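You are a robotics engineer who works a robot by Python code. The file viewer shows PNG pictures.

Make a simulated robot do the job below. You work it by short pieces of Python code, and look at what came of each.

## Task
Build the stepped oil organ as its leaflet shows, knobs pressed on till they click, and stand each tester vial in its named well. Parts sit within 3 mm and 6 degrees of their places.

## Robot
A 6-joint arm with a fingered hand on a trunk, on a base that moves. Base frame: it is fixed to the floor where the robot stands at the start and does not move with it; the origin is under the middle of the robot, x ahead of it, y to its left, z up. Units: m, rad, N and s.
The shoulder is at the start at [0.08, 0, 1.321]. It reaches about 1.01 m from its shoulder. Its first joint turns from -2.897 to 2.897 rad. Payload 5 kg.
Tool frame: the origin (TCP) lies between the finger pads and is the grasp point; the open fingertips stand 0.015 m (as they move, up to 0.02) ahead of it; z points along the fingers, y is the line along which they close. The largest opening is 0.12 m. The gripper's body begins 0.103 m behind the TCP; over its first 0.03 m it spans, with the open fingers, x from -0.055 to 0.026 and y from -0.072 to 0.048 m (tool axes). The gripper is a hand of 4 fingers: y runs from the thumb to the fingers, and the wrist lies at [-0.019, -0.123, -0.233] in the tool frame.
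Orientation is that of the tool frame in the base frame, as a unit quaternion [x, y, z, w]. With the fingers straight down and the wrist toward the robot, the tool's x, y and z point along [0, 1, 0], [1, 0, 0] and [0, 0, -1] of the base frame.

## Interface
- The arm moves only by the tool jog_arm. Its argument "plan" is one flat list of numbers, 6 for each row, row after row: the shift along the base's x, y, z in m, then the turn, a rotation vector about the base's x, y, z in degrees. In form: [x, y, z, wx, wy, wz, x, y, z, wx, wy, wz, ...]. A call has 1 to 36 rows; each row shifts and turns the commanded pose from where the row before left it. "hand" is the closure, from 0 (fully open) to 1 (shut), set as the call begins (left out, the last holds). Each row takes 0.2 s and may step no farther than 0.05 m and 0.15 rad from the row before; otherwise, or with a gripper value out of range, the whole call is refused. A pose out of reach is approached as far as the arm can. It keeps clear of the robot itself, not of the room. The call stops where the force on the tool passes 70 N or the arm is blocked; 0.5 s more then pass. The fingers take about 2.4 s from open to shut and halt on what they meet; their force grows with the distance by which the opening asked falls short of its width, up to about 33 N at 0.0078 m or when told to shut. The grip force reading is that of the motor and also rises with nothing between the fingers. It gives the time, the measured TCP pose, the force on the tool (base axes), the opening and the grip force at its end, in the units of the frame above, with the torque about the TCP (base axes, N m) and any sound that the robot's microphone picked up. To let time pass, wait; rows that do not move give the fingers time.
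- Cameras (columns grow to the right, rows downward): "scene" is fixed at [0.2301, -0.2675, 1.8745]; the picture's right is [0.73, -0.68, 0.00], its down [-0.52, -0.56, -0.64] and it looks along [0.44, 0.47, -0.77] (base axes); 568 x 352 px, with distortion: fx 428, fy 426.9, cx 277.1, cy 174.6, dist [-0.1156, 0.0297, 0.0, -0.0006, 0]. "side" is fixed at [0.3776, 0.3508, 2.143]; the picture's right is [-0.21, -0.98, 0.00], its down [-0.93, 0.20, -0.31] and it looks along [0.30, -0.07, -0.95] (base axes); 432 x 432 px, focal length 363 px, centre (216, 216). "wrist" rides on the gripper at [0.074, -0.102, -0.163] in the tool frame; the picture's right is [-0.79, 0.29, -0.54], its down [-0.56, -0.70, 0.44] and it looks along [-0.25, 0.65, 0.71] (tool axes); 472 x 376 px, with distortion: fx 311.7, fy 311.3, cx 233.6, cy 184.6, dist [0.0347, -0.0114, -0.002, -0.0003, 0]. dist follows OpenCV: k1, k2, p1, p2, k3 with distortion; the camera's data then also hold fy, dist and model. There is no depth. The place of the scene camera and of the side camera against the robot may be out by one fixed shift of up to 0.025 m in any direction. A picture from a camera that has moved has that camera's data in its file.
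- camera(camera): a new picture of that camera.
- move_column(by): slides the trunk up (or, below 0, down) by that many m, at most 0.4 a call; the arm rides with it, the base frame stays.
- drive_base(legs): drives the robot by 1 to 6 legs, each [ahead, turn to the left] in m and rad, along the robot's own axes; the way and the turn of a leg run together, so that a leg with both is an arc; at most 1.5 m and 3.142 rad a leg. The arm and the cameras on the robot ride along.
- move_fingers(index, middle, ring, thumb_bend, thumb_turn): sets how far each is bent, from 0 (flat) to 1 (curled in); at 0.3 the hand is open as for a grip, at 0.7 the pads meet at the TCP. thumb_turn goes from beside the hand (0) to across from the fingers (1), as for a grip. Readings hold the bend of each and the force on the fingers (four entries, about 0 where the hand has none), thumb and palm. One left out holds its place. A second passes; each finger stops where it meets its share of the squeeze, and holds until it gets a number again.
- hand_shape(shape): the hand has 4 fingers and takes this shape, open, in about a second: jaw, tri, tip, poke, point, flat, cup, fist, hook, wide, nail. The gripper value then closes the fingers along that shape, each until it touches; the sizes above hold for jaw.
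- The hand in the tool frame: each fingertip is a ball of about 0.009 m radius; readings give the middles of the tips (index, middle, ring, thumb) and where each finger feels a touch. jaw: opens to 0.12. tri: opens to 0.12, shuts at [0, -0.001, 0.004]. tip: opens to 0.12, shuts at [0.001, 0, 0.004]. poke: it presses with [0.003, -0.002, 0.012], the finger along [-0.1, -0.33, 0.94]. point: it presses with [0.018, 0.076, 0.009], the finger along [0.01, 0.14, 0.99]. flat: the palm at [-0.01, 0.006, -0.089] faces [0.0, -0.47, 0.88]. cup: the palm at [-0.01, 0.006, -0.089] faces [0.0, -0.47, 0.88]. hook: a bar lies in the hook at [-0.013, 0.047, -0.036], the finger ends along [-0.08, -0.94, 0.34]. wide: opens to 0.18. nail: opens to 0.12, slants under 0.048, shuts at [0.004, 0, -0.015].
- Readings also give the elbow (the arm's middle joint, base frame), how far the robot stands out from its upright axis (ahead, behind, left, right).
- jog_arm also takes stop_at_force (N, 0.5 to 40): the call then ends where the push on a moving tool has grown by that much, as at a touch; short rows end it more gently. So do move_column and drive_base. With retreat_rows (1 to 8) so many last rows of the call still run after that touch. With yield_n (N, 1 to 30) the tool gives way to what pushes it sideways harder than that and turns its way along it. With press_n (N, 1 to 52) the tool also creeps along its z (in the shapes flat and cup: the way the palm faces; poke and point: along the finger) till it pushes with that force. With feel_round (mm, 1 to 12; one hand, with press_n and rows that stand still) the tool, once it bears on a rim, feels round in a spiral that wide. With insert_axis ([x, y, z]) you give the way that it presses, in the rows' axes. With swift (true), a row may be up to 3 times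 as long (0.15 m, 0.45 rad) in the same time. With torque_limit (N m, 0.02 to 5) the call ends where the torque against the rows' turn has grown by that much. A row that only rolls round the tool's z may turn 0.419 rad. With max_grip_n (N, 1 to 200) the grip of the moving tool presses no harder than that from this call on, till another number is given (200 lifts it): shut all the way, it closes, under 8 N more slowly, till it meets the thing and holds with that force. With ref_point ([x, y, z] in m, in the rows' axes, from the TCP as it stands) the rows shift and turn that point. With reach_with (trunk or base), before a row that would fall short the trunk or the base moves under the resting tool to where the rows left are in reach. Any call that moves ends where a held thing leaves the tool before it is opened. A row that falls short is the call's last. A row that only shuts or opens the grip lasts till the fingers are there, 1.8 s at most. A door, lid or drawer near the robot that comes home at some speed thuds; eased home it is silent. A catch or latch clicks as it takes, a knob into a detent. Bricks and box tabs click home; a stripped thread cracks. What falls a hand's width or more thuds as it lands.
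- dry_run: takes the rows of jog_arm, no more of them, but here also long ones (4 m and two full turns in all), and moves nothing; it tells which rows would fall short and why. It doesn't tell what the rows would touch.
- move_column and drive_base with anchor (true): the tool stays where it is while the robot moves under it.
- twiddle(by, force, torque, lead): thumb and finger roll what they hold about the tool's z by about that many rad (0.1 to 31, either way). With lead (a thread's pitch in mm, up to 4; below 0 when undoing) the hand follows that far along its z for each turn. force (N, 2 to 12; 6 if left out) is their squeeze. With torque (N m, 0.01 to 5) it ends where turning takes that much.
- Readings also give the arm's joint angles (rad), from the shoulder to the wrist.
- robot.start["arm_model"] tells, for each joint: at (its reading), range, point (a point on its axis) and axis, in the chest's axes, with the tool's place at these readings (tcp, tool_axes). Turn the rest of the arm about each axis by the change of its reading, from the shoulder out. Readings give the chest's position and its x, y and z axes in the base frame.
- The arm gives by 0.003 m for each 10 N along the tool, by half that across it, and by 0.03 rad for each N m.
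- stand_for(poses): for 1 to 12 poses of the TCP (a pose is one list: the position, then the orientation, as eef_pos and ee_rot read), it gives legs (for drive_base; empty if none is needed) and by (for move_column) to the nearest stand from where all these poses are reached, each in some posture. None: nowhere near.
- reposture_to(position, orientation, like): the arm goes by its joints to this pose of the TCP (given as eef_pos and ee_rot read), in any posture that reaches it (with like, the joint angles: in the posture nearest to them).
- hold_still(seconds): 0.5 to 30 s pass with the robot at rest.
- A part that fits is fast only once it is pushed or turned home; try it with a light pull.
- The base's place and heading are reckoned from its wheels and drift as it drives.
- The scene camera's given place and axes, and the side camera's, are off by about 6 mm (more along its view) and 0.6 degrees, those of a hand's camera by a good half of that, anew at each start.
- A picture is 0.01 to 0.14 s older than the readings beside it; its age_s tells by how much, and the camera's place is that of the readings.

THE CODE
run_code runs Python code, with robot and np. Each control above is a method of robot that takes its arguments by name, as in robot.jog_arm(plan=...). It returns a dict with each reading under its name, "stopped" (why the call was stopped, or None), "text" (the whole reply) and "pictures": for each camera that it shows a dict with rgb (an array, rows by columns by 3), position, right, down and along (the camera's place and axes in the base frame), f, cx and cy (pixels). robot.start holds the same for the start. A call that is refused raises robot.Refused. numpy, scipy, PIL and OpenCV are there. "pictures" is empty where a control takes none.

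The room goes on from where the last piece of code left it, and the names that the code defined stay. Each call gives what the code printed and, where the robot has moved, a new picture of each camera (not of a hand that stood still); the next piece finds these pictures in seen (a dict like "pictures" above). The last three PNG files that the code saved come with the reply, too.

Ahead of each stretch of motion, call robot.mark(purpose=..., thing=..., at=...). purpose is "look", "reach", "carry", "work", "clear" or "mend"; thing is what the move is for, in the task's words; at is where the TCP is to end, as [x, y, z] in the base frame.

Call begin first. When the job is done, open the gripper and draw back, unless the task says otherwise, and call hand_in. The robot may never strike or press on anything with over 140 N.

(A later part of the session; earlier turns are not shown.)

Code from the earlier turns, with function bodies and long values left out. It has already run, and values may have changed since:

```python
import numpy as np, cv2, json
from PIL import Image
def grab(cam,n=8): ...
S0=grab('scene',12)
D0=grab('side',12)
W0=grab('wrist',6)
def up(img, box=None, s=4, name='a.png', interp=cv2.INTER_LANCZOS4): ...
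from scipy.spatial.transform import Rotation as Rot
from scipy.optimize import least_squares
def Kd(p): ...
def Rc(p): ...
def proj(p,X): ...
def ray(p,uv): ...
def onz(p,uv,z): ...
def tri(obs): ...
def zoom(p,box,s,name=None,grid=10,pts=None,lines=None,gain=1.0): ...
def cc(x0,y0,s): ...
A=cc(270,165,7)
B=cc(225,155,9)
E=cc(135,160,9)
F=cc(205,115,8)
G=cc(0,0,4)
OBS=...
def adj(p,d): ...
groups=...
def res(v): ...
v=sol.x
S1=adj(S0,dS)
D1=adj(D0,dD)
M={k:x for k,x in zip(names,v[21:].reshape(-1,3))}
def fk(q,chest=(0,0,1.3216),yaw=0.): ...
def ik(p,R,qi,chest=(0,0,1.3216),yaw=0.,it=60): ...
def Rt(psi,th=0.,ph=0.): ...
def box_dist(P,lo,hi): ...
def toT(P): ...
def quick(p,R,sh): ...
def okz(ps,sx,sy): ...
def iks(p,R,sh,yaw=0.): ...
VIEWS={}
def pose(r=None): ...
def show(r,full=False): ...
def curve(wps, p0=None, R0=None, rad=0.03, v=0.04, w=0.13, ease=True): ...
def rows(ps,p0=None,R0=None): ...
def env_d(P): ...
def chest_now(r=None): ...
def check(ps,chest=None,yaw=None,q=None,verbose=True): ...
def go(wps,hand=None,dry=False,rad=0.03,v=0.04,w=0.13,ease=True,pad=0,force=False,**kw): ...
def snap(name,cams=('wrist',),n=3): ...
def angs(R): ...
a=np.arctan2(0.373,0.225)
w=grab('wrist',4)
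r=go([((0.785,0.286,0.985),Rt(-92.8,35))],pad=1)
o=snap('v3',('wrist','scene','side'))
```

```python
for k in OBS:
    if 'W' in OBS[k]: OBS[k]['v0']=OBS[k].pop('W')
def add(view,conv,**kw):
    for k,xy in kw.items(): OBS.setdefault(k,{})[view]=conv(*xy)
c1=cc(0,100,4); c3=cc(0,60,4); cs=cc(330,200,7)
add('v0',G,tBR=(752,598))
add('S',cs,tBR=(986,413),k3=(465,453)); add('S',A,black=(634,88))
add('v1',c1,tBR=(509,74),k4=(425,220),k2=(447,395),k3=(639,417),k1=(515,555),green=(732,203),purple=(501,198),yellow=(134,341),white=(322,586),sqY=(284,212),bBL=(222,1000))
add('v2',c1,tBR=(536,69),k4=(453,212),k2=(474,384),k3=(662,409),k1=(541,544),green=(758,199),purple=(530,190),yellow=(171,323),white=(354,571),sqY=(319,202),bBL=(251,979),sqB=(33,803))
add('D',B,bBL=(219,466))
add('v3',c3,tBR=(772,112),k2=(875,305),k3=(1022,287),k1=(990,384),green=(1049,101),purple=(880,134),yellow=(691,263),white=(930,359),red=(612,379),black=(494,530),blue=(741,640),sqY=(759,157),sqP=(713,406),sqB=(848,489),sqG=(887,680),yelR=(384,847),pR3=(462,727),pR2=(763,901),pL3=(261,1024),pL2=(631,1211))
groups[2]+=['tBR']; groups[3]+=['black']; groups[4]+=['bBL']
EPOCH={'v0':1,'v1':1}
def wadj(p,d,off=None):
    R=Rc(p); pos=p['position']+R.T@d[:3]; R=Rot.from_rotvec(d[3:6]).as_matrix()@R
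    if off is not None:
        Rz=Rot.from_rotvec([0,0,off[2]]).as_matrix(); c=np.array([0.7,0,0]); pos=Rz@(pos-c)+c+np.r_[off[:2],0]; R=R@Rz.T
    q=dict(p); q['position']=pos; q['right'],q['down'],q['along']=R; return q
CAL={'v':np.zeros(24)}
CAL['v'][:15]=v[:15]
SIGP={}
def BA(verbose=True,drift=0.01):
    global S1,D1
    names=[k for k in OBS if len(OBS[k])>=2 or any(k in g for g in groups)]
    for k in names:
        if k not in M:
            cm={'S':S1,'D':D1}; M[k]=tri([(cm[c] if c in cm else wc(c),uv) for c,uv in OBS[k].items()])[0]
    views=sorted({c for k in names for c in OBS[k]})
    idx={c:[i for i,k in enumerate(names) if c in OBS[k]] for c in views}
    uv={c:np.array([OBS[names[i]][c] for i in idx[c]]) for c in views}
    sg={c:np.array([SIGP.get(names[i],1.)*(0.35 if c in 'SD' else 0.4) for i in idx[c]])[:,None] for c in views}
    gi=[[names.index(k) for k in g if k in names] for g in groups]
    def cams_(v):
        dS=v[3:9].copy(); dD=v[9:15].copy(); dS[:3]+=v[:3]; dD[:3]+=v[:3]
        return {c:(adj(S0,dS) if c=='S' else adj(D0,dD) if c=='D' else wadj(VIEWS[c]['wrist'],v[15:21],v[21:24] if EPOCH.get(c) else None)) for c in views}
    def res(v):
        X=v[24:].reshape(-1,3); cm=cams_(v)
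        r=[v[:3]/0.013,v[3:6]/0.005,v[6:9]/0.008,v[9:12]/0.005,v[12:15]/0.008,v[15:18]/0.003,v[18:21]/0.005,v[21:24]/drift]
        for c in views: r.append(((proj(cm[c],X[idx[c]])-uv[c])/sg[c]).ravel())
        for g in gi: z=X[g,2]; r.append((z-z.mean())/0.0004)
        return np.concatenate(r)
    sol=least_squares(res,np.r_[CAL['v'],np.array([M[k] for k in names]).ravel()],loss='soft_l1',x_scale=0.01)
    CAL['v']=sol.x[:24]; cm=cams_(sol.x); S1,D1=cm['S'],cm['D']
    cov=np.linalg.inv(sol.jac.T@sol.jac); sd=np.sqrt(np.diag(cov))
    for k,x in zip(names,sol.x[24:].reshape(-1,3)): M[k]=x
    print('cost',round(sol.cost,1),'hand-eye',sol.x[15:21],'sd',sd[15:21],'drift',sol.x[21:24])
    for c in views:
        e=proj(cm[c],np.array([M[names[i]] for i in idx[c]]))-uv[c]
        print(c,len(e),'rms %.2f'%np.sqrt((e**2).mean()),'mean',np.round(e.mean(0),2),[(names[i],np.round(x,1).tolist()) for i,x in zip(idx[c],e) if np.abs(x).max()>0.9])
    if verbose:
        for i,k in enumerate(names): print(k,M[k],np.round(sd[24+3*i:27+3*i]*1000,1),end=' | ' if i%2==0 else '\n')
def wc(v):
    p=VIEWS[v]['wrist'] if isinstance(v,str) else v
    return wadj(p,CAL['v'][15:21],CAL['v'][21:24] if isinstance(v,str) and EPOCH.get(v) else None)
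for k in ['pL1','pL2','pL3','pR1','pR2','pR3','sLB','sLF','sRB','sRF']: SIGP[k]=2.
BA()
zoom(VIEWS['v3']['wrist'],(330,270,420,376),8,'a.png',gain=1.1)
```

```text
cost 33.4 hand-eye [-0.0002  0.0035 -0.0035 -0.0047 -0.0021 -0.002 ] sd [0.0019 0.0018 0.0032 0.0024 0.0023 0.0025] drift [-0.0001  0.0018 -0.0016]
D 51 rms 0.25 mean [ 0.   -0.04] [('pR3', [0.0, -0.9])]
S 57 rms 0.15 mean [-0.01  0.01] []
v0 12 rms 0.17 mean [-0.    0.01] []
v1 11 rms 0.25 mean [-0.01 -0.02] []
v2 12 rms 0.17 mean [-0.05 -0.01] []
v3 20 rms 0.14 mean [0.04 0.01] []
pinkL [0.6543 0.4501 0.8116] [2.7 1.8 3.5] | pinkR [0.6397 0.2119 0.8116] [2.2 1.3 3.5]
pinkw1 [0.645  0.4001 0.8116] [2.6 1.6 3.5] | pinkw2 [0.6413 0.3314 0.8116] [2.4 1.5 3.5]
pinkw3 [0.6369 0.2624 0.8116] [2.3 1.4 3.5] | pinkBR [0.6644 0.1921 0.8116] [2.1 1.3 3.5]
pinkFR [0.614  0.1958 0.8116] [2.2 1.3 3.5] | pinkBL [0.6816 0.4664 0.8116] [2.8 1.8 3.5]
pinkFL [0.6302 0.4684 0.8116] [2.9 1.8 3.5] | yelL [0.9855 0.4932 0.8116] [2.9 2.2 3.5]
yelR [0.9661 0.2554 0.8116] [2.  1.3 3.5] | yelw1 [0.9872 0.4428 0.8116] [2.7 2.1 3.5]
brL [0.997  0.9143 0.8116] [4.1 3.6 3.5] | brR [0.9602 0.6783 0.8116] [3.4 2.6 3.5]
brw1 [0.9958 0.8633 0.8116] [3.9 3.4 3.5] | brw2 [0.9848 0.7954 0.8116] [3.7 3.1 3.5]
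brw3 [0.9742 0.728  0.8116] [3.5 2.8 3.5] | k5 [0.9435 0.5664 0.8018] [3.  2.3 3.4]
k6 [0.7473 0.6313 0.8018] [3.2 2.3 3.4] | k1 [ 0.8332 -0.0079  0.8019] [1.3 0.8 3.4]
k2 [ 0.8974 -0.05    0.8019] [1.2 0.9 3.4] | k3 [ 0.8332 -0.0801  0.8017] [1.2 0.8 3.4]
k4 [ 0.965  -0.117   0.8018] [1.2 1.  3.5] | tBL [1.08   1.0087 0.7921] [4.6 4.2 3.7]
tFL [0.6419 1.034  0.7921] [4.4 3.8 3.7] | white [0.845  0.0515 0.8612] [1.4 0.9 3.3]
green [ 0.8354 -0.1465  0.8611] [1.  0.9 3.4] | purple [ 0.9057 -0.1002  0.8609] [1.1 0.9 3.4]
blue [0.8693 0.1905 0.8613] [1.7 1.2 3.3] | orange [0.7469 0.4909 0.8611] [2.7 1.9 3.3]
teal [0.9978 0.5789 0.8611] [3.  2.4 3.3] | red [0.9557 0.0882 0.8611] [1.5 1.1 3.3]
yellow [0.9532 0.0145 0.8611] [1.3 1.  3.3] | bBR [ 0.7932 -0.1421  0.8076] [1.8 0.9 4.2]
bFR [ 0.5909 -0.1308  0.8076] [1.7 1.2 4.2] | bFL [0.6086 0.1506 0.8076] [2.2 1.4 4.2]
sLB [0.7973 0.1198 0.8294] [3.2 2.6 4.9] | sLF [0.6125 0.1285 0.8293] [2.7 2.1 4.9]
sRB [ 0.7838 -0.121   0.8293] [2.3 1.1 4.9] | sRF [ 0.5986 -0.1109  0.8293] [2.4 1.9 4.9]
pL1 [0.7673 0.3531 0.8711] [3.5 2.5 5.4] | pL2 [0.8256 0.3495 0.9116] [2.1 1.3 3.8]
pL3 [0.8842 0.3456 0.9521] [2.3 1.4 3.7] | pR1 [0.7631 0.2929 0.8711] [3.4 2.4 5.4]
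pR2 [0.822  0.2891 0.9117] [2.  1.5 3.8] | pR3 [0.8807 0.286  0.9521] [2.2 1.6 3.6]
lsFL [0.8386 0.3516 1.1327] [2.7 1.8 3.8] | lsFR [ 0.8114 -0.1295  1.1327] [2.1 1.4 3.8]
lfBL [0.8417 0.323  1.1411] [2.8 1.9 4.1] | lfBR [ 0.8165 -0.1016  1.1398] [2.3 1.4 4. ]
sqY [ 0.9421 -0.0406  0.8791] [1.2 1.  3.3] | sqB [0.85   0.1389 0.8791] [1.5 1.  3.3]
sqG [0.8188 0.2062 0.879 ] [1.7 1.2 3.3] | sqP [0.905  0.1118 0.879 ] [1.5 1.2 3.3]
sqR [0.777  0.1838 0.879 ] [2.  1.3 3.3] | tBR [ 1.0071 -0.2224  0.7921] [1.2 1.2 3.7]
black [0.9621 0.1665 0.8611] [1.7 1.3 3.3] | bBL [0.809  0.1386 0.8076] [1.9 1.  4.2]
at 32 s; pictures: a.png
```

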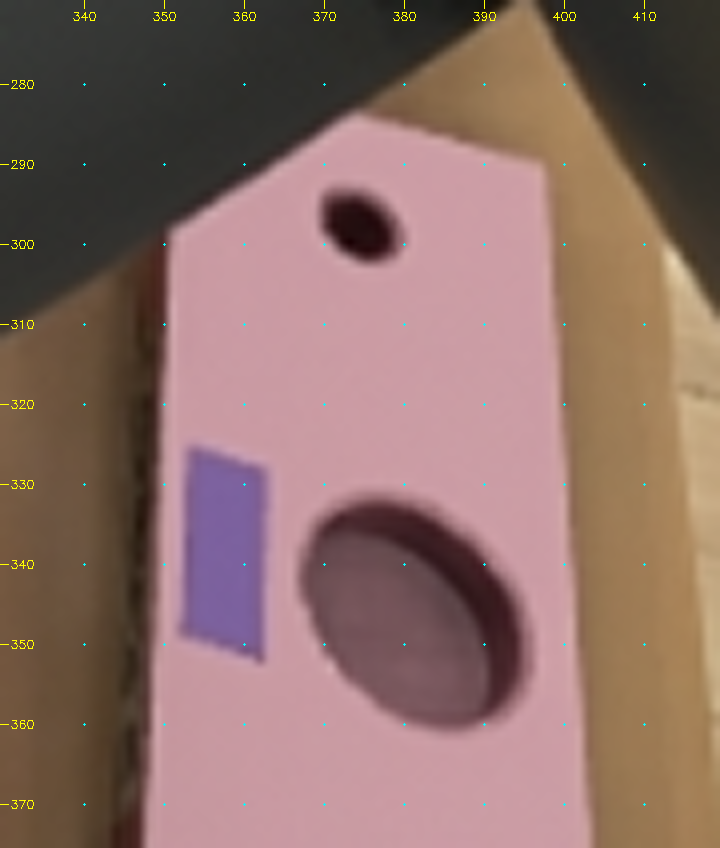

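```python
c=cc(330,270,8); add('v3',c,pinkR=(361,226),pinkw3=(415,612),pinkFR=(546,162))
BA(False)
# tool <- nominal camera mount, from all views
def mount():
    Rs=[];ts=[]
    for k,o in VIEWS.items():
        if 'wrist' in o and k not in ('v2',):
            Rs.append(o['R'].T@Rc(o['wrist']).T); ts.append(o['R'].T@(o['wrist']['position']-o['p']))
    return Rot.from_matrix(np.array(Rs)).mean().as_matrix(),np.mean(ts,0),np.array(ts)
RM,TM,ts=mount(); print(RM.T,TM,ts)
def toolpose(v):
    w=VIEWS[v]['wrist'] if isinstance(v,str) else v
    R=Rc(w).T@RM.T; return w['position']-R@TM,R
def circ(c,r,n=(0,0,1),k=40):
    n=np.array(n,float);n/=np.linalg.norm(n); a=np.cross(n,[1,0,0] if abs(n[0])<0.9 else [0,1,0]);a/=np.linalg.norm(a);b=np.cross(n,a)
    t=np.linspace(0,2*np.pi,k+1); return np.array(c)+r*(np.outer(np.cos(t),a)+np.outer(np.sin(t),b))
def tiplines(v):
    cam=wc(v); p,R=toolpose(v); T=np.array(VIEWS[v]['r']['fingertips'])@R.T+p
    return [proj(cam,circ(t,0.009,t-cam['position'])) for t in T]
zoom(VIEWS['v3']['wrist'],(185,170,295,320),8,'a.png',lines=tiplines('v3'),gain=1.2)
VIEWS['v0']['r']={k:v for k,v in robot.start.items() if k!='pictures'}
zoom(VIEWS['v0']['wrist'],(225,140,315,220),8,'b.png',lines=tiplines('v0'),gain=1.2)
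zoom(VIEWS['v3']['wrist'],(80,225,300,376),6,'c.png',gain=1.1)
```

```text
cost 33.9 hand-eye [-0.0002  0.0039 -0.0035 -0.0054 -0.002  -0.0025] sd [0.0019 0.0017 0.0032 0.0021 0.0023 0.0025] drift [-0.0001  0.0017 -0.0014]
D 51 rms 0.25 mean [-0.   -0.04] [('pR3', [-0.0, -0.9])]
S 57 rms 0.15 mean [-0.01  0.01] []
v0 12 rms 0.18 mean [-0.  0.] []
v1 11 rms 0.25 mean [-0.01 -0.02] []
v2 12 rms 0.16 mean [-0.05 -0.01] []
v3 23 rms 0.13 mean [0.04 0.  ] []
[[-0.7888  0.2874 -0.5433]
 [-0.5602 -0.7     0.443 ]
 [-0.253   0.6538  0.7132]] [ 0.0746 -0.1024 -0.1622] [[ 0.0747 -0.103  -0.1637]
 [ 0.0737 -0.1011 -0.1615]
 [ 0.0753 -0.1031 -0.1615]]
at 32 s; pictures: a.png, b.png, c.png
```

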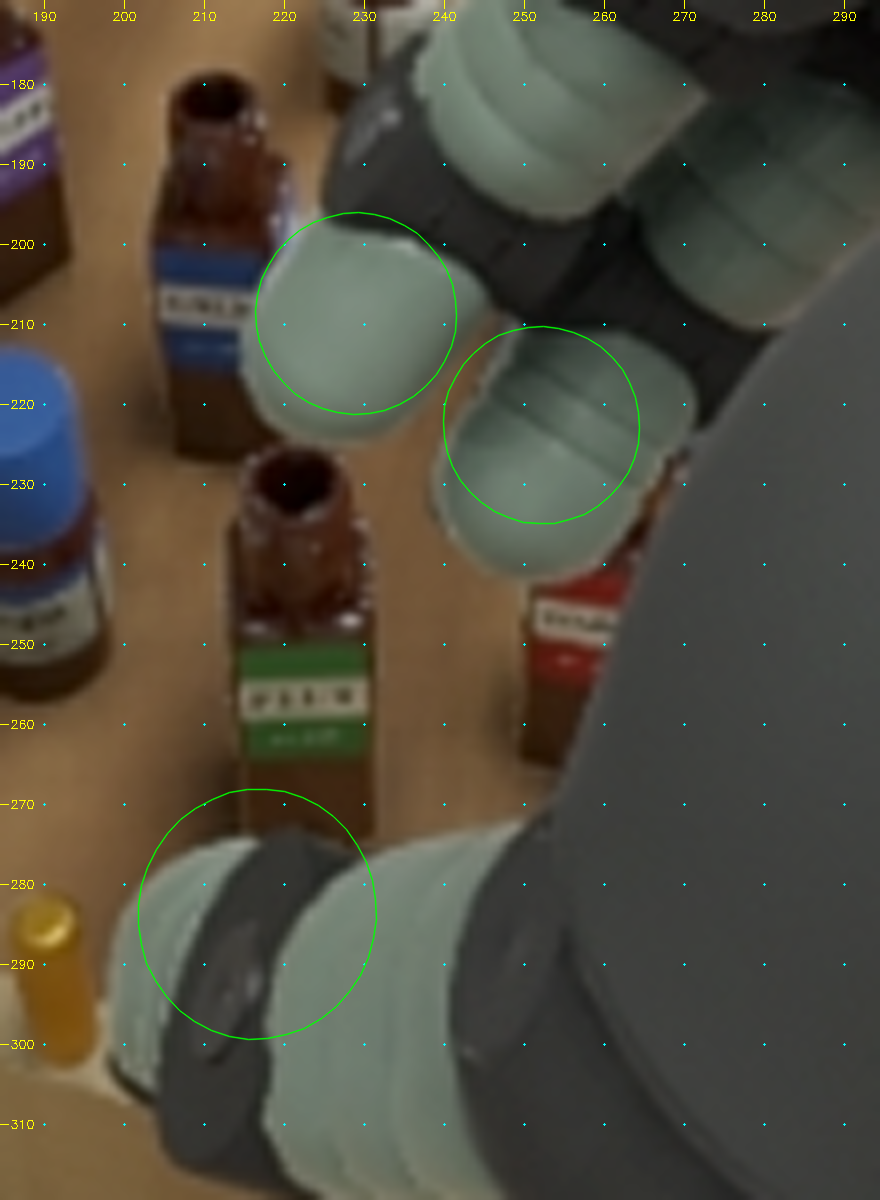

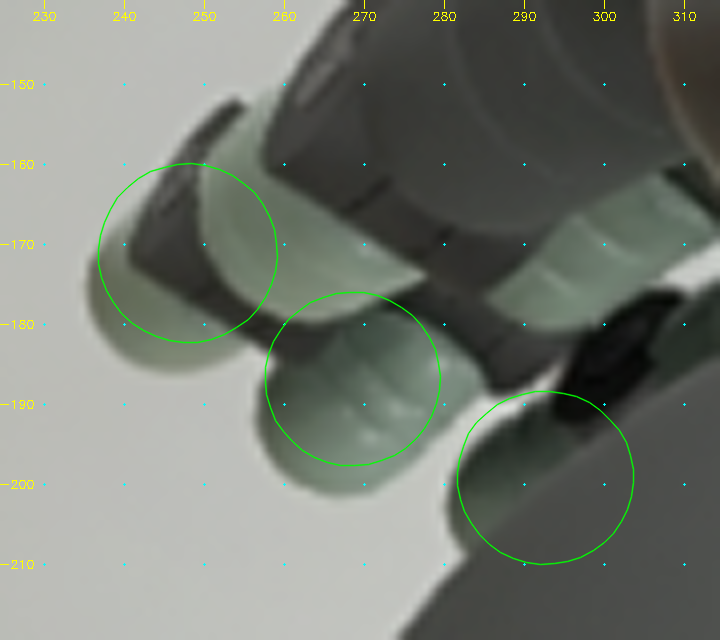

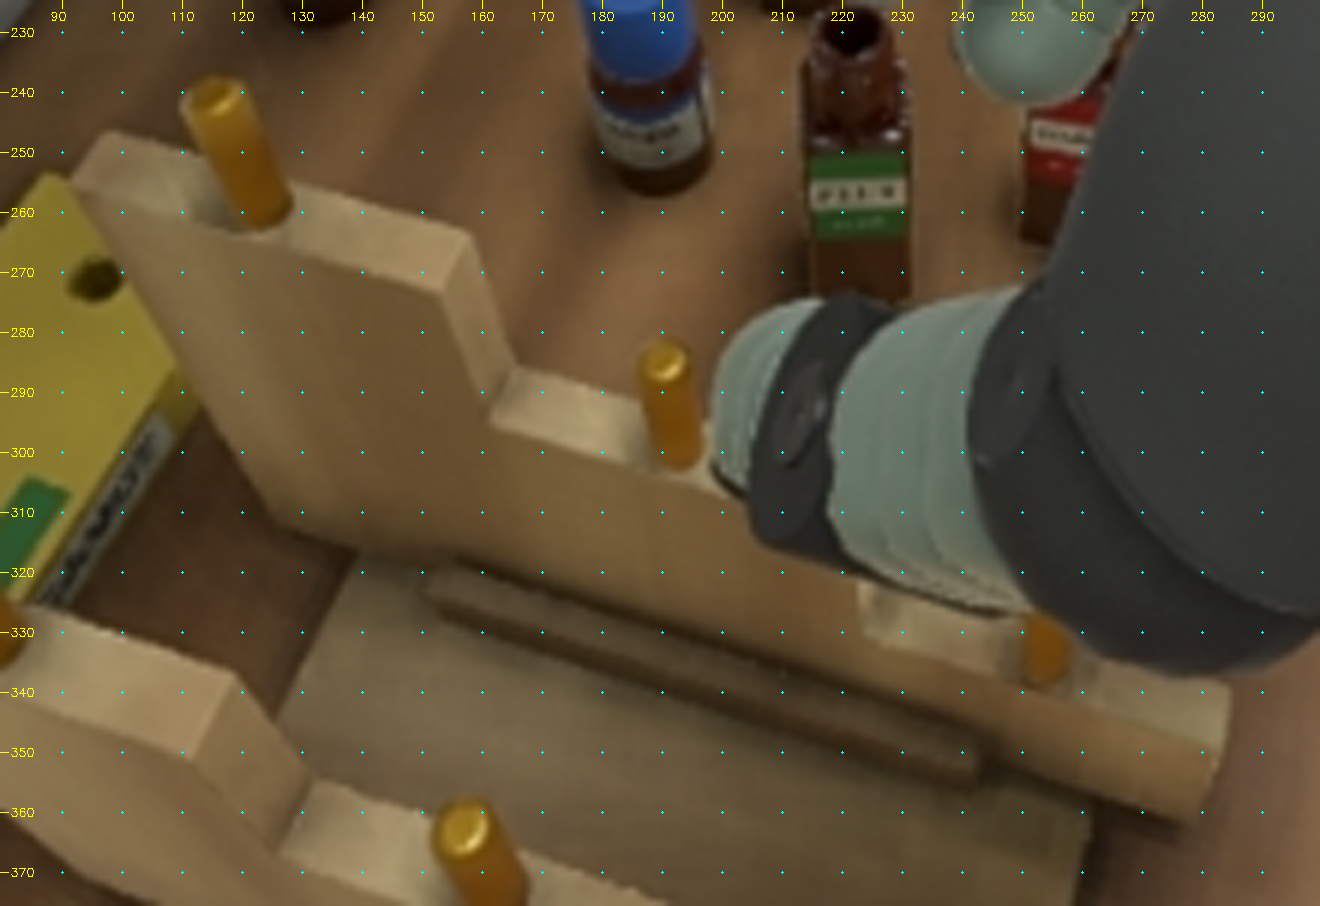

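```python
TM=np.array([0.0743,-0.1022,-0.1627])
TIPOBS=[((0.0102,0.0265,0.0051),(227,211.5)),((0.0089,0.0681,0.0041),(246,174.7)),((-0.0137,0.0688,0.0054),(267.3,190.3))]
WT=dict(W0); WT['position']=TM; WT['right'],WT['down'],WT['along']=RM.T
import inspect
EXTRA=[lambda v,X,names:((proj(wadj(WT,v[15:21]),np.array([t for t,_ in TIPOBS]))-np.array([u for _,u in TIPOBS]))/1.8).ravel()]
def BA(verbose=True,drift=0.0005):
    global S1,D1
    names=[k for k in OBS if len(OBS[k])>=2 or any(k in g for g in groups)]
    for k in names:
        if k not in M:
            cm={'S':S1,'D':D1}; M[k]=tri([(cm[c] if c in cm else wc(c),uv) for c,uv in OBS[k].items()])[0]
    views=sorted({c for k in names for c in OBS[k]})
    idx={c:[i for i,k in enumerate(names) if c in OBS[k]] for c in views}
    uv={c:np.array([OBS[names[i]][c] for i in idx[c]]) for c in views}
    sg={c:np.array([SIGP.get(names[i],1.)*(0.3 if c in 'SD' else 0.3) for i in idx[c]])[:,None] for c in views}
    gi=[[names.index(k) for k in g if k in names] for g in groups]
    def cams_(v):
        dS=v[3:9].copy(); dD=v[9:15].copy(); dS[:3]+=v[:3]; dD[:3]+=v[:3]
        return {c:(adj(S0,dS) if c=='S' else adj(D0,dD) if c=='D' else wadj(VIEWS[c]['wrist'],v[15:21],v[21:24] if EPOCH.get(c) else None)) for c in views}
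    def res(v):
        X=v[24:].reshape(-1,3); cm=cams_(v)
        r=[v[:3]/0.013,v[3:6]/0.005,v[6:9]/0.008,v[9:12]/0.005,v[12:15]/0.008,v[15:18]/0.003,v[18:21]/0.005,v[21:24]/drift]
        for c in views: r.append(((proj(cm[c],X[idx[c]])-uv[c])/sg[c]).ravel())
        for g in gi: z=X[g,2]; r.append((z-z.mean())/0.0004)
        for f in EXTRA: r.append(np.atleast_1d(f(v,X,names)))
        return np.concatenate(r)
    sol=least_squares(res,np.r_[CAL['v'],np.array([M[k] for k in names]).ravel()],loss='soft_l1',x_scale=0.01)
    CAL['v']=sol.x[:24]; cm=cams_(sol.x); S1,D1=cm['S'],cm['D']
    cov=np.linalg.inv(sol.jac.T@sol.jac); sd=np.sqrt(np.diag(cov))
    for k,x in zip(names,sol.x[24:].reshape(-1,3)): M[k]=x
    print('cost',round(sol.cost,1),'hand-eye',sol.x[15:21],'sd',sd[15:21],'drift',sol.x[21:24])
    for c in views:
        e=proj(cm[c],np.array([M[names[i]] for i in idx[c]]))-uv[c]
        print(c,len(e),'rms %.2f'%np.sqrt((e**2).mean()),'mean',np.round(e.mean(0),2),[(names[i],np.round(x,1).tolist()) for i,x in zip(idx[c],e) if np.abs(x).max()>0.9])
    if verbose:
        for i,k in enumerate(names):
            if verbose is True or k in verbose: print(k,M[k],np.round(sd[24+3*i:27+3*i]*1000,1))
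BA(False,0.01); BA(['pR1','pR2','pR3','pL3','pL2','tBR','k1','bBL','bBR','bFR','bFL','pinkL','pinkR','green'],0.0005)
c=cc(80,225,6)
def ppts(d):
    L,t,h1,dh,dx,ph=d
    return dict(bt_n=(L/2,t/2,h1+2*dh),bt_f=(L/2,-t/2,h1+2*dh),t3_n=(dx/2,t/2,h1+2*dh),t3_f=(dx/2,-t/2,h1+2*dh),i2_n=(dx/2,t/2,h1+dh),i2_f=(dx/2,-t/2,h1+dh),
      t2_n=(-dx/2,t/2,h1+dh),t2_f=(-dx/2,-t/2,h1+dh),i1_n=(-dx/2,t/2,h1),i1_f=(-dx/2,-t/2,h1),t1_n=(-L/2,t/2,h1),t1_f=(-L/2,-t/2,h1),fb_n=(-L/2,t/2,0),fb_f=(-L/2,-t/2,0),bb_n=(L/2,t/2,0),bb_f=(L/2,-t/2,0),
      p3=(dx,0,h1+2*dh+ph),p2=(0,0,h1+dh+ph),p1=(-dx,0,h1+ph),q3=(dx,0,h1+2*dh),q2=(0,0,h1+dh),q1=(-dx,0,h1))
ob=[(wc('v3'),k,c(*xy)) for k,xy in dict(bt_n=(70,180),t3_n=(441,291),bt_f=(109,131),t3_f=(471,234),i2_n=(492,425),i2_f=(517,368),i1_n=(866,640),t1_n=(1222,753),t1_f=(1230,689),fb_n=(1183,822),bb_n=(275,520),p3=(216,98),p2=(665,358)).items()]
ob+=[(S1,'p1',F(645,580)),(S1,'p2',F(766,430)),(S1,'p3',F(887,281)),(D1,'p1',E(704,545)),(D1,'p2',E(685,380)),(S1,'fb_f',F(592,737)),(S1,'t1_f',F(588,672)),(S1,'t2_f',F(711,528)),(S1,'t3_f',F(833,375)),(S1,'bt_f',F(942,302))]
def T6(x): return np.array(x[:3]),Rot.from_euler('ZYX',x[3:6]).as_matrix()
def res(x):
    p,R=T6(x); P=ppts(x[6:])
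    return np.r_[np.concatenate([proj(cm,p+R@np.array(P[k]))[0]-uv for cm,k,uv in ob])/0.5,x[4]/0.003,x[5]/0.02]
sol=least_squares(res,[0.822,0.289,0.80,-0.05,0,0,0.174,0.012,0.045,0.04,0.058,0.025],loss='soft_l1')
print(sol.x,np.round(sol.fun*0.5,1))
PD=sol.x[6:]; PR=T6(sol.x)
```

```text
cost 47.8 hand-eye [ 0.0002  0.0024 -0.0059 -0.0056 -0.0028 -0.0005] sd [0.0011 0.001  0.0019 0.0018 0.0017 0.0015] drift [-0.      0.0017 -0.0015]
D 51 rms 0.25 mean [-0.   -0.05] [('pR2', [-0.2, -0.9]), ('pR3', [-0.0, -1.0])]
S 57 rms 0.16 mean [-0.  0.] []
v0 12 rms 0.16 mean [0.02 0.  ] []
v1 11 rms 0.26 mean [-0.01  0.03] []
v2 12 rms 0.16 mean [-0.04  0.01] []
v3 23 rms 0.12 mean [ 0.03 -0.01] []
cost 50.3 hand-eye [ 0.0003  0.0024 -0.0058 -0.0054 -0.0025 -0.0005] sd [0.0011 0.0009 0.0019 0.0018 0.0016 0.0014] drift [-0.      0.0013 -0.0001]
D 51 rms 0.25 mean [-0.   -0.05] [('pR2', [-0.2, -0.9]), ('pR3', [-0.0, -1.0])]
S 57 rms 0.16 mean [-0.  0.] []
v0 12 rms 0.16 mean [0.02 0.  ] []
v1 11 rms 0.27 mean [-0.01  0.07] []
v2 12 rms 0.17 mean [-0.04 -0.01] []
v3 23 rms 0.12 mean [ 0.03 -0.01] []
pinkL [0.6523 0.45   0.8151] [1.6 1.3 2. ]
pinkR [0.6384 0.2114 0.8151] [1.  0.8 1.9]
k1 [ 0.8325 -0.0076  0.8048] [0.7 0.6 2. ]
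green [ 0.835  -0.1461  0.8639] [0.7 0.7 2. ]
bBR [ 0.7927 -0.1419  0.8107] [1.4 0.7 2.9]
bFR [ 0.5905 -0.1311  0.8107] [1.3 1.  2.9]
bFL [0.6074 0.1504 0.8106] [1.5 1.1 2.9]
pL2 [0.8246 0.35   0.9142] [1.2 0.9 2.5]
pL3 [0.8831 0.3462 0.9547] [1.4 1.  2.3]
pR1 [0.7617 0.2931 0.8742] [2.7 2.  4.1]
pR2 [0.8211 0.2896 0.9142] [1.2 1.1 2.5]
pR3 [0.8797 0.2866 0.9547] [1.4 1.2 2.3]
tBR [ 1.0063 -0.2215  0.7953] [0.9 0.8 2.3]
bBL [0.8079 0.1388 0.8106] [1.3 0.7 2.9]
[ 0.8213  0.2909  0.8097 -0.0552 -0.0021  0.0085  0.1744  0.0092  0.0369  0.0407  0.0586  0.0277] [ 0.1  0.7  0.1 -0.  -0.  -0.   0.2 -0.2 -0.2 -0.3  0.1 -0.  -0.4 -0.5 -0.3 -0.1  0.2  0.3  2.2  0.1  0.2  0.2 -0.2 -0.3 -0.2  0.8 -0.2  0.2 -0.3  0.3 -0.1
  0.1 -0.1 -0.5 -0.3 -0.6  0.1 -0.9  0.6  0.2  0.  -0.1 -0.1  0.3  0.3 -0.1 -0.4  0.2]
at 32 s; pictures: none, as the robot has not moved
```

```python
a=zoom(VIEWS['v2']['wrist'],(55,305,175,376),9,'a.png',gain=1.5)
b1=zoom(VIEWS['v2']['wrist'],(195,175,235,215),12,gain=1.4,grid=0); b2=zoom(VIEWS['v3']['wrist'],(275,95,315,135),12,gain=1.4,grid=0); b3=zoom(VIEWS['v1']['wrist'],(190,175,230,215),12,gain=1.4,grid=0)
Image.fromarray(np.hstack([b1,b2,b3])).save('b.png')
zoom(VIEWS['v0']['wrist'],(0,175,110,300),8,'c.png',gain=1.4)
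```

```text
at 32 s; pictures: a.png, b.png, c.png
```

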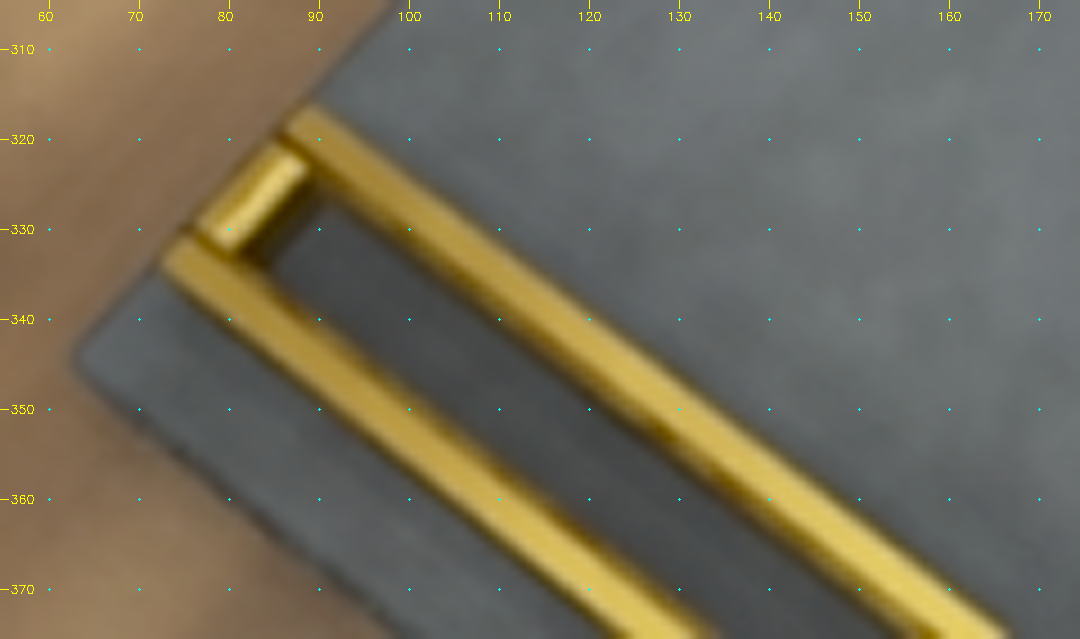

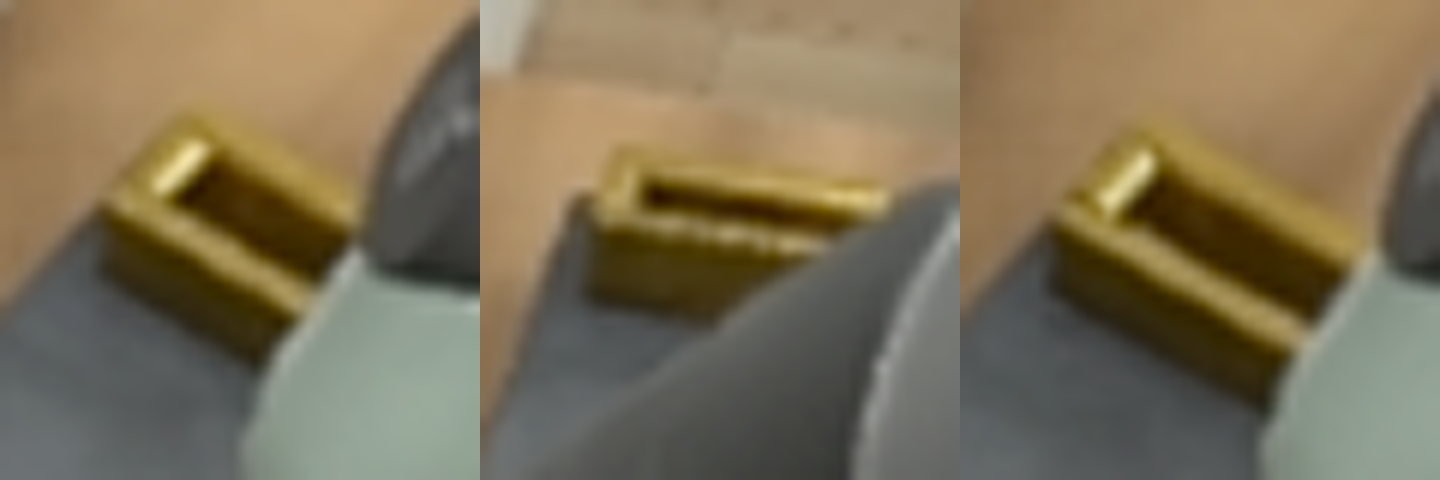

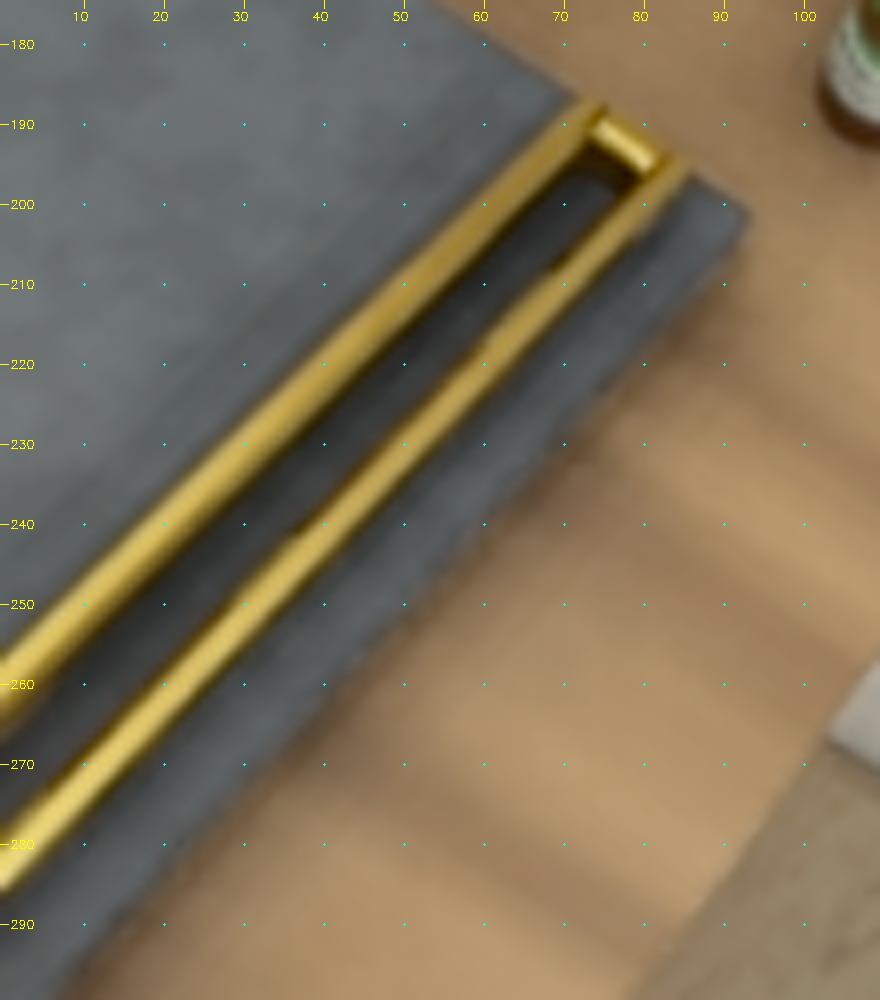

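```python
def bpts(d):
    s,wo,lo,hr,W,Dp=d; P={}
    for sn,sy in (('L',1),('R',-1)):
        for e,ex in (('B',1),('F',-1)):
            for w_,wy in (('p',1),('m',-1)):
                P[sn+e+w_]=(ex*lo/2,sy*s/2+wy*wo/2,hr); P[sn+e+w_+'0']=(ex*lo/2,sy*s/2+wy*wo/2,0)
            P['c'+e+sn]=(ex*Dp/2,sy*W/2,0)
    return P
ca=cc(55,305,9);cb=cc(195,175,12);cv3=cc(275,95,12);cv1=cc(190,175,12);cv0=cc(0,175,8)
BOB=[('v2','LBm',ca(314,100)),('v2','LBp',ca(158,264)),('v2','cBL',ca(70,358)),('v2','RBp',cb(103,203)),('v2','RBm',cb(198,108)),('v2','RBp0',cb(103,277)),
('v3','RBp',cv3(110,217)),('v3','RBm',cv3(138,147)),('v3','RBp0',cv3(110,300)),('v3','cBR',cv3(92,197)),
('v1','RBp',cv1(95,213)),('v1','RBm',cv1(192,115)),('v1','RBp0',cv1(97,280)),('v1','cBL',c1(222,1000)),
('v0','RBp',cv0(590,98)),('v0','RBm',cv0(691,168)),('v0','cBR',cv0(752,212)),
('S','RFp',cs(124,864)),('S','RFm',cs(172,916)),('S','RBp',cs(476,553)),('S','RBm',cs(512,590)),('S','cFR',A(592,1207)),('S','cFL',A(78,676)),('S','cBR',A(951,857)),
('S','LBp',A(452,396)),('S','LBm',A(486,428)),('S','LFp',A(105,664)),('S','LFm',A(142,704)),
('D','LBp',B(254,455)),('D','LBm',B(304,451)),('D','LFp',B(331,888)),('D','LFm',B(385,884)),('D','RBp',B(798,382)),('D','RBm',B(850,378)),('D','RFp',B(895,806)),('D','RFm',B(953,802)),('D','cFR',B(962,815)),('D','cFL',B(304,908)),('D','cBL',B(219,466))]
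BLN=[('v2','LBm','LFm',ca(1015,635)),('v2','LBp','LFp',ca(628,638)),('v0','RBp','RFp',cv0(0,655)),('v0','RBm','RFm',cv0(0,895))]
def cam(c): return S1 if c=='S' else D1 if c=='D' else wc(c)
def linedist(cm,a,b,uv):
    n=np.cross(a-cm['position'],b-cm['position']); n/=np.linalg.norm(n); return float(ray(cm,uv)[0]@n)*cm['f']
def fitbase():
    cms={c:cam(c) for c in {o[0] for o in BOB+BLN}}
    def res(x):
        p,R=T6(np.r_[x[:4],0,0]); P={k:p+R@np.array(v) for k,v in bpts(x[4:]).items()}
        return np.r_[np.concatenate([proj(cms[c],P[k])[0]-uv for c,k,uv in BOB]),[linedist(cms[c],P[a],P[b],uv) for c,a,b,uv in BLN]]/0.4
    sol=least_squares(res,[0.7,0,0.81,-0.055,0.24,0.02,0.19,0.018,0.28,0.2],loss='soft_l1')
    print(sol.x,np.degrees(sol.x[3]),np.round(sol.fun*0.4,1)); return sol.x
BX=fitbase()
```

```text
[ 0.6971  0.0038  0.817  -0.0581  0.2398  0.0216  0.1887  0.0152  0.282   0.2014] -3.3287786137686552 [-0.5 -0.1  0.  -0.1  0.4 -1.1  0.2 -0.  -0.  -0.5 -0.7 -0.1  0.3  0.3  0.1 -0.  -0.6  0.2  0.7 -0.7  0.2  0.6 -0.1  0.1 -0.7  1.1 -0.1  0.2 -0.2 -0.3  0.8
  0.1 -0.   0.1  0.2  0.6 -0.4 -0.4 -0.9 -0.5  0.1 -0.2 -0.1 -0.3 -0.5 -0.6  0.6  0.3 -0.8  0.2 -0.3  0.4 -0.2 -0.3 -0.3 -0.7 -0.2  0.8 -0.2  0.5  0.2 -0.1
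 -0.1 -0.4 -0.1  0.4 -0.5  0.1  0.5 -0.1 -0.3 -0.5  0.6  0.3  0.4  0.6  0.5 -0.3 -0.2  0.2  0.8  0.2]
at 32 s; pictures: none, as the robot has not moved
```

```python
gp=PR[0]+PR[1]@np.array([0.05,0,0]); gp[2]=0.905; print(gp)
Rg=Rt(-93.2,35)
robot.mark(purpose='reach',thing='first stepped side',at=gp.tolist())
r=go([(gp-Rg[:,2]*0.05,Rg),(gp,Rg)],hand=0.77,v=0.018,pad=1)
print(r['finger forces'],r['fingertips'])
o=snap('v4',('wrist','scene','side'))
def panel_lines(p,R,d=None):
    P={k:p+R@np.array(v) for k,v in ppts(PD if d is None else d).items()}
    L=[[P[k+s] for k in ('bb','bt','t3','i2','t2','i1','t1','fb','bb')] for s in ('_n','_f')]
    L+=[[P['p%d'%i],P['q%d'%i]] for i in (1,2,3)]
    return L
def dens(L,k=8):
    L=np.array(L); return np.concatenate([np.linspace(a,b,k) for a,b in zip(L[:-1],L[1:])])
def PL(cm,Ls): return [proj(cm,dens(L)) for L in Ls]
zoom(o['wrist'],(60,130,340,376),4,'a.png',lines=PL(wc('v4'),panel_lines(*PR))[:1],grid=20,gain=1.2)
zoom(o['scene'],(250,110,350,215),9,'b.png',gain=1.3)
```

```text
[0.8712 0.2882 0.905 ]
rows 9 ikerr 0.0000 maxdq 0.06 limit margin 0.48 min|q6| 1.33 leaflet 0.026 wall 0.174 arm-table 0.208 q [ 0.27  0.11  0.    1.68 -0.73 -1.33  1.9 ]
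t 34.2 stop: None p [0.8733 0.2853 0.9071] ang [-93.3   34.91  -0.2 ] F [-1.6, -0.1, 4.7] T [-0.03, 0.22, -0.02] w 0.0284 gf 0.1
    touch : [None, None, [-0.0373, 0.0066, -0.0367], None]
    joints allow a turn about the tool's z of : [1.396, -1.047]
[0.0, 0.1, 5.0, 0.0, 0.0, 0.0] [[0.0108, 0.0229, 0.0048], [-0.0111, 0.0235, 0.0047], [-0.0332, -0.0074, -0.0662], [0.0004, -0.0242, 0.004]]
at 34 s; pictures: scene, wrist, side, a.png, b.png
```

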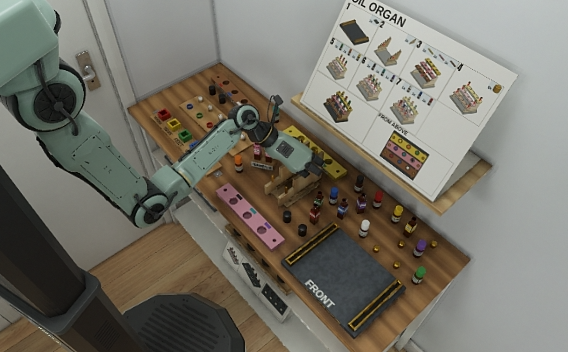

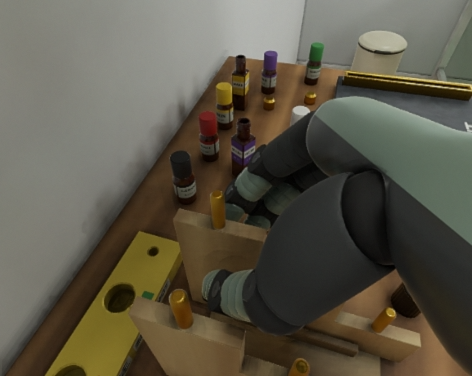

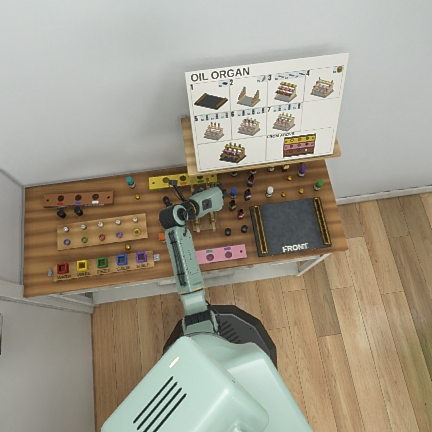

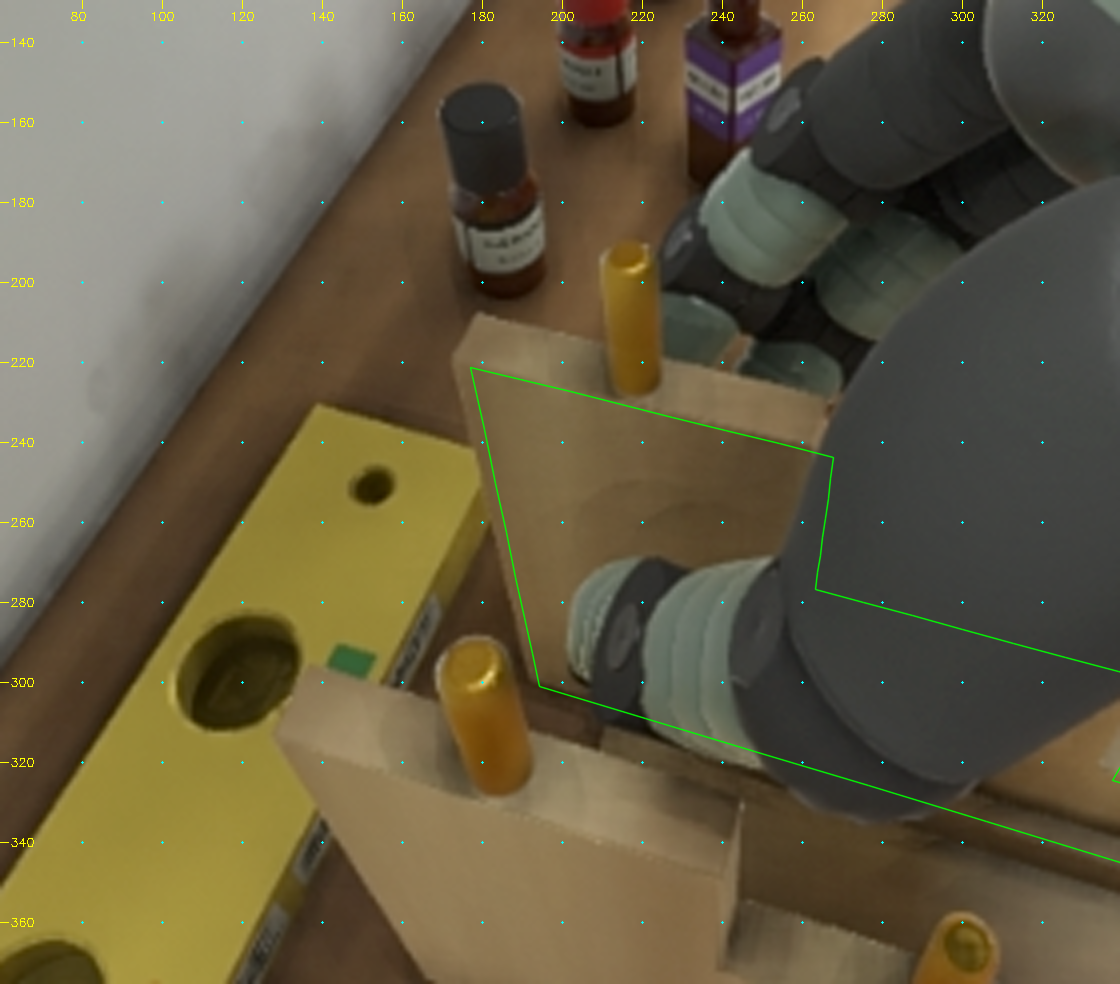

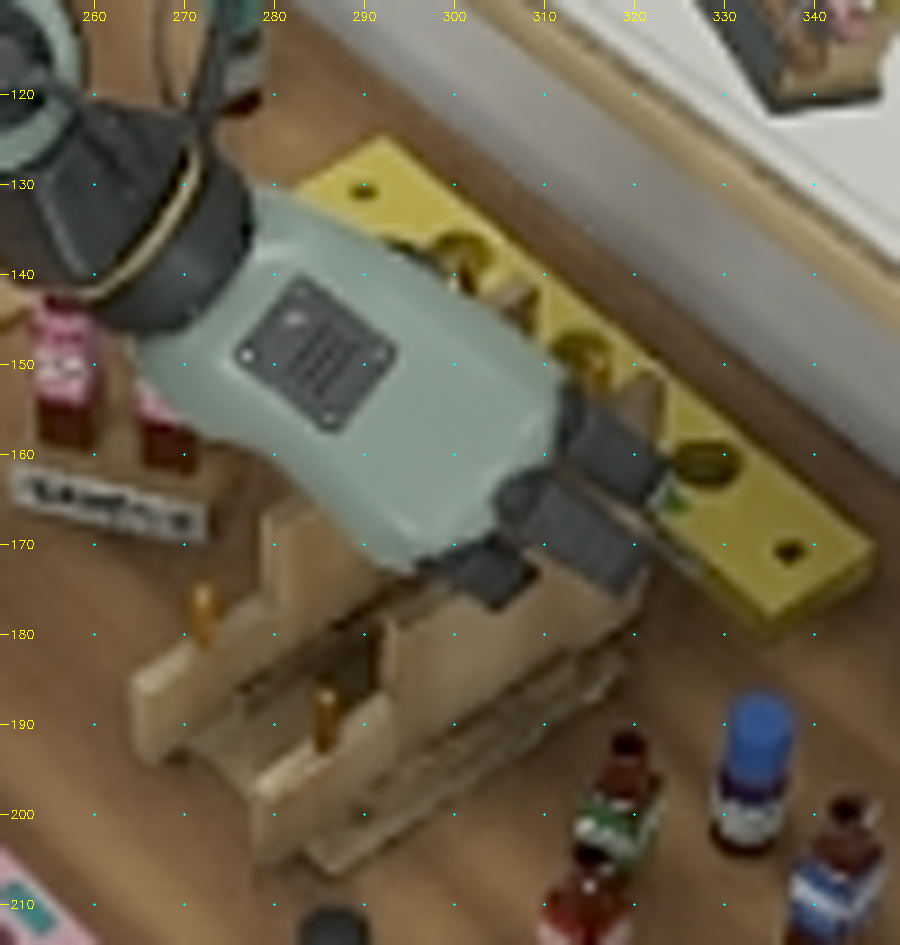

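```python
for k in VIEWS: print(k,toolpose(k)[0]-VIEWS[k]['p'],np.degrees(Rot.from_matrix(toolpose(k)[1]@VIEWS[k]['R'].T).as_rotvec()), 'fk',(lambda r:fk(np.array(r['joint angles']),*chest_now(r))[0]-VIEWS[k]['p'])(VIEWS[k]['r']))
zoom(VIEWS['v4']['wrist'],(160,30,472,160),4,'a.png',grid=20,gain=1.2)
zoom(VIEWS['v4']['wrist'],(290,270,440,376),8,'b.png',gain=1.2)
```

```text
v0 [-0.0008  0.0002  0.0011] [-0.0483 -0.0276 -0.0478] fk [-0.0015  0.0001  0.0019]
v1 [ 0.0002 -0.001  -0.0014] [0.0274 0.0376 0.0798] fk [0.0003 0.0001 0.0003]
v2 [-0.0005 -0.0006  0.0007] [-0.0186 -0.046  -0.0288] fk [0.0007 0.0005 0.0024]
v3 [ 0.0017  0.0007 -0.0003] [-0.0279 -0.0797 -0.029 ] fk [0.0023 0.0007 0.0024]
v4 [ 0.0009  0.0012 -0.0001] [-0.0181 -0.0044 -0.0447] fk [-0.0006  0.0009 -0.0002]
at 34 s; pictures: a.png, b.png
```

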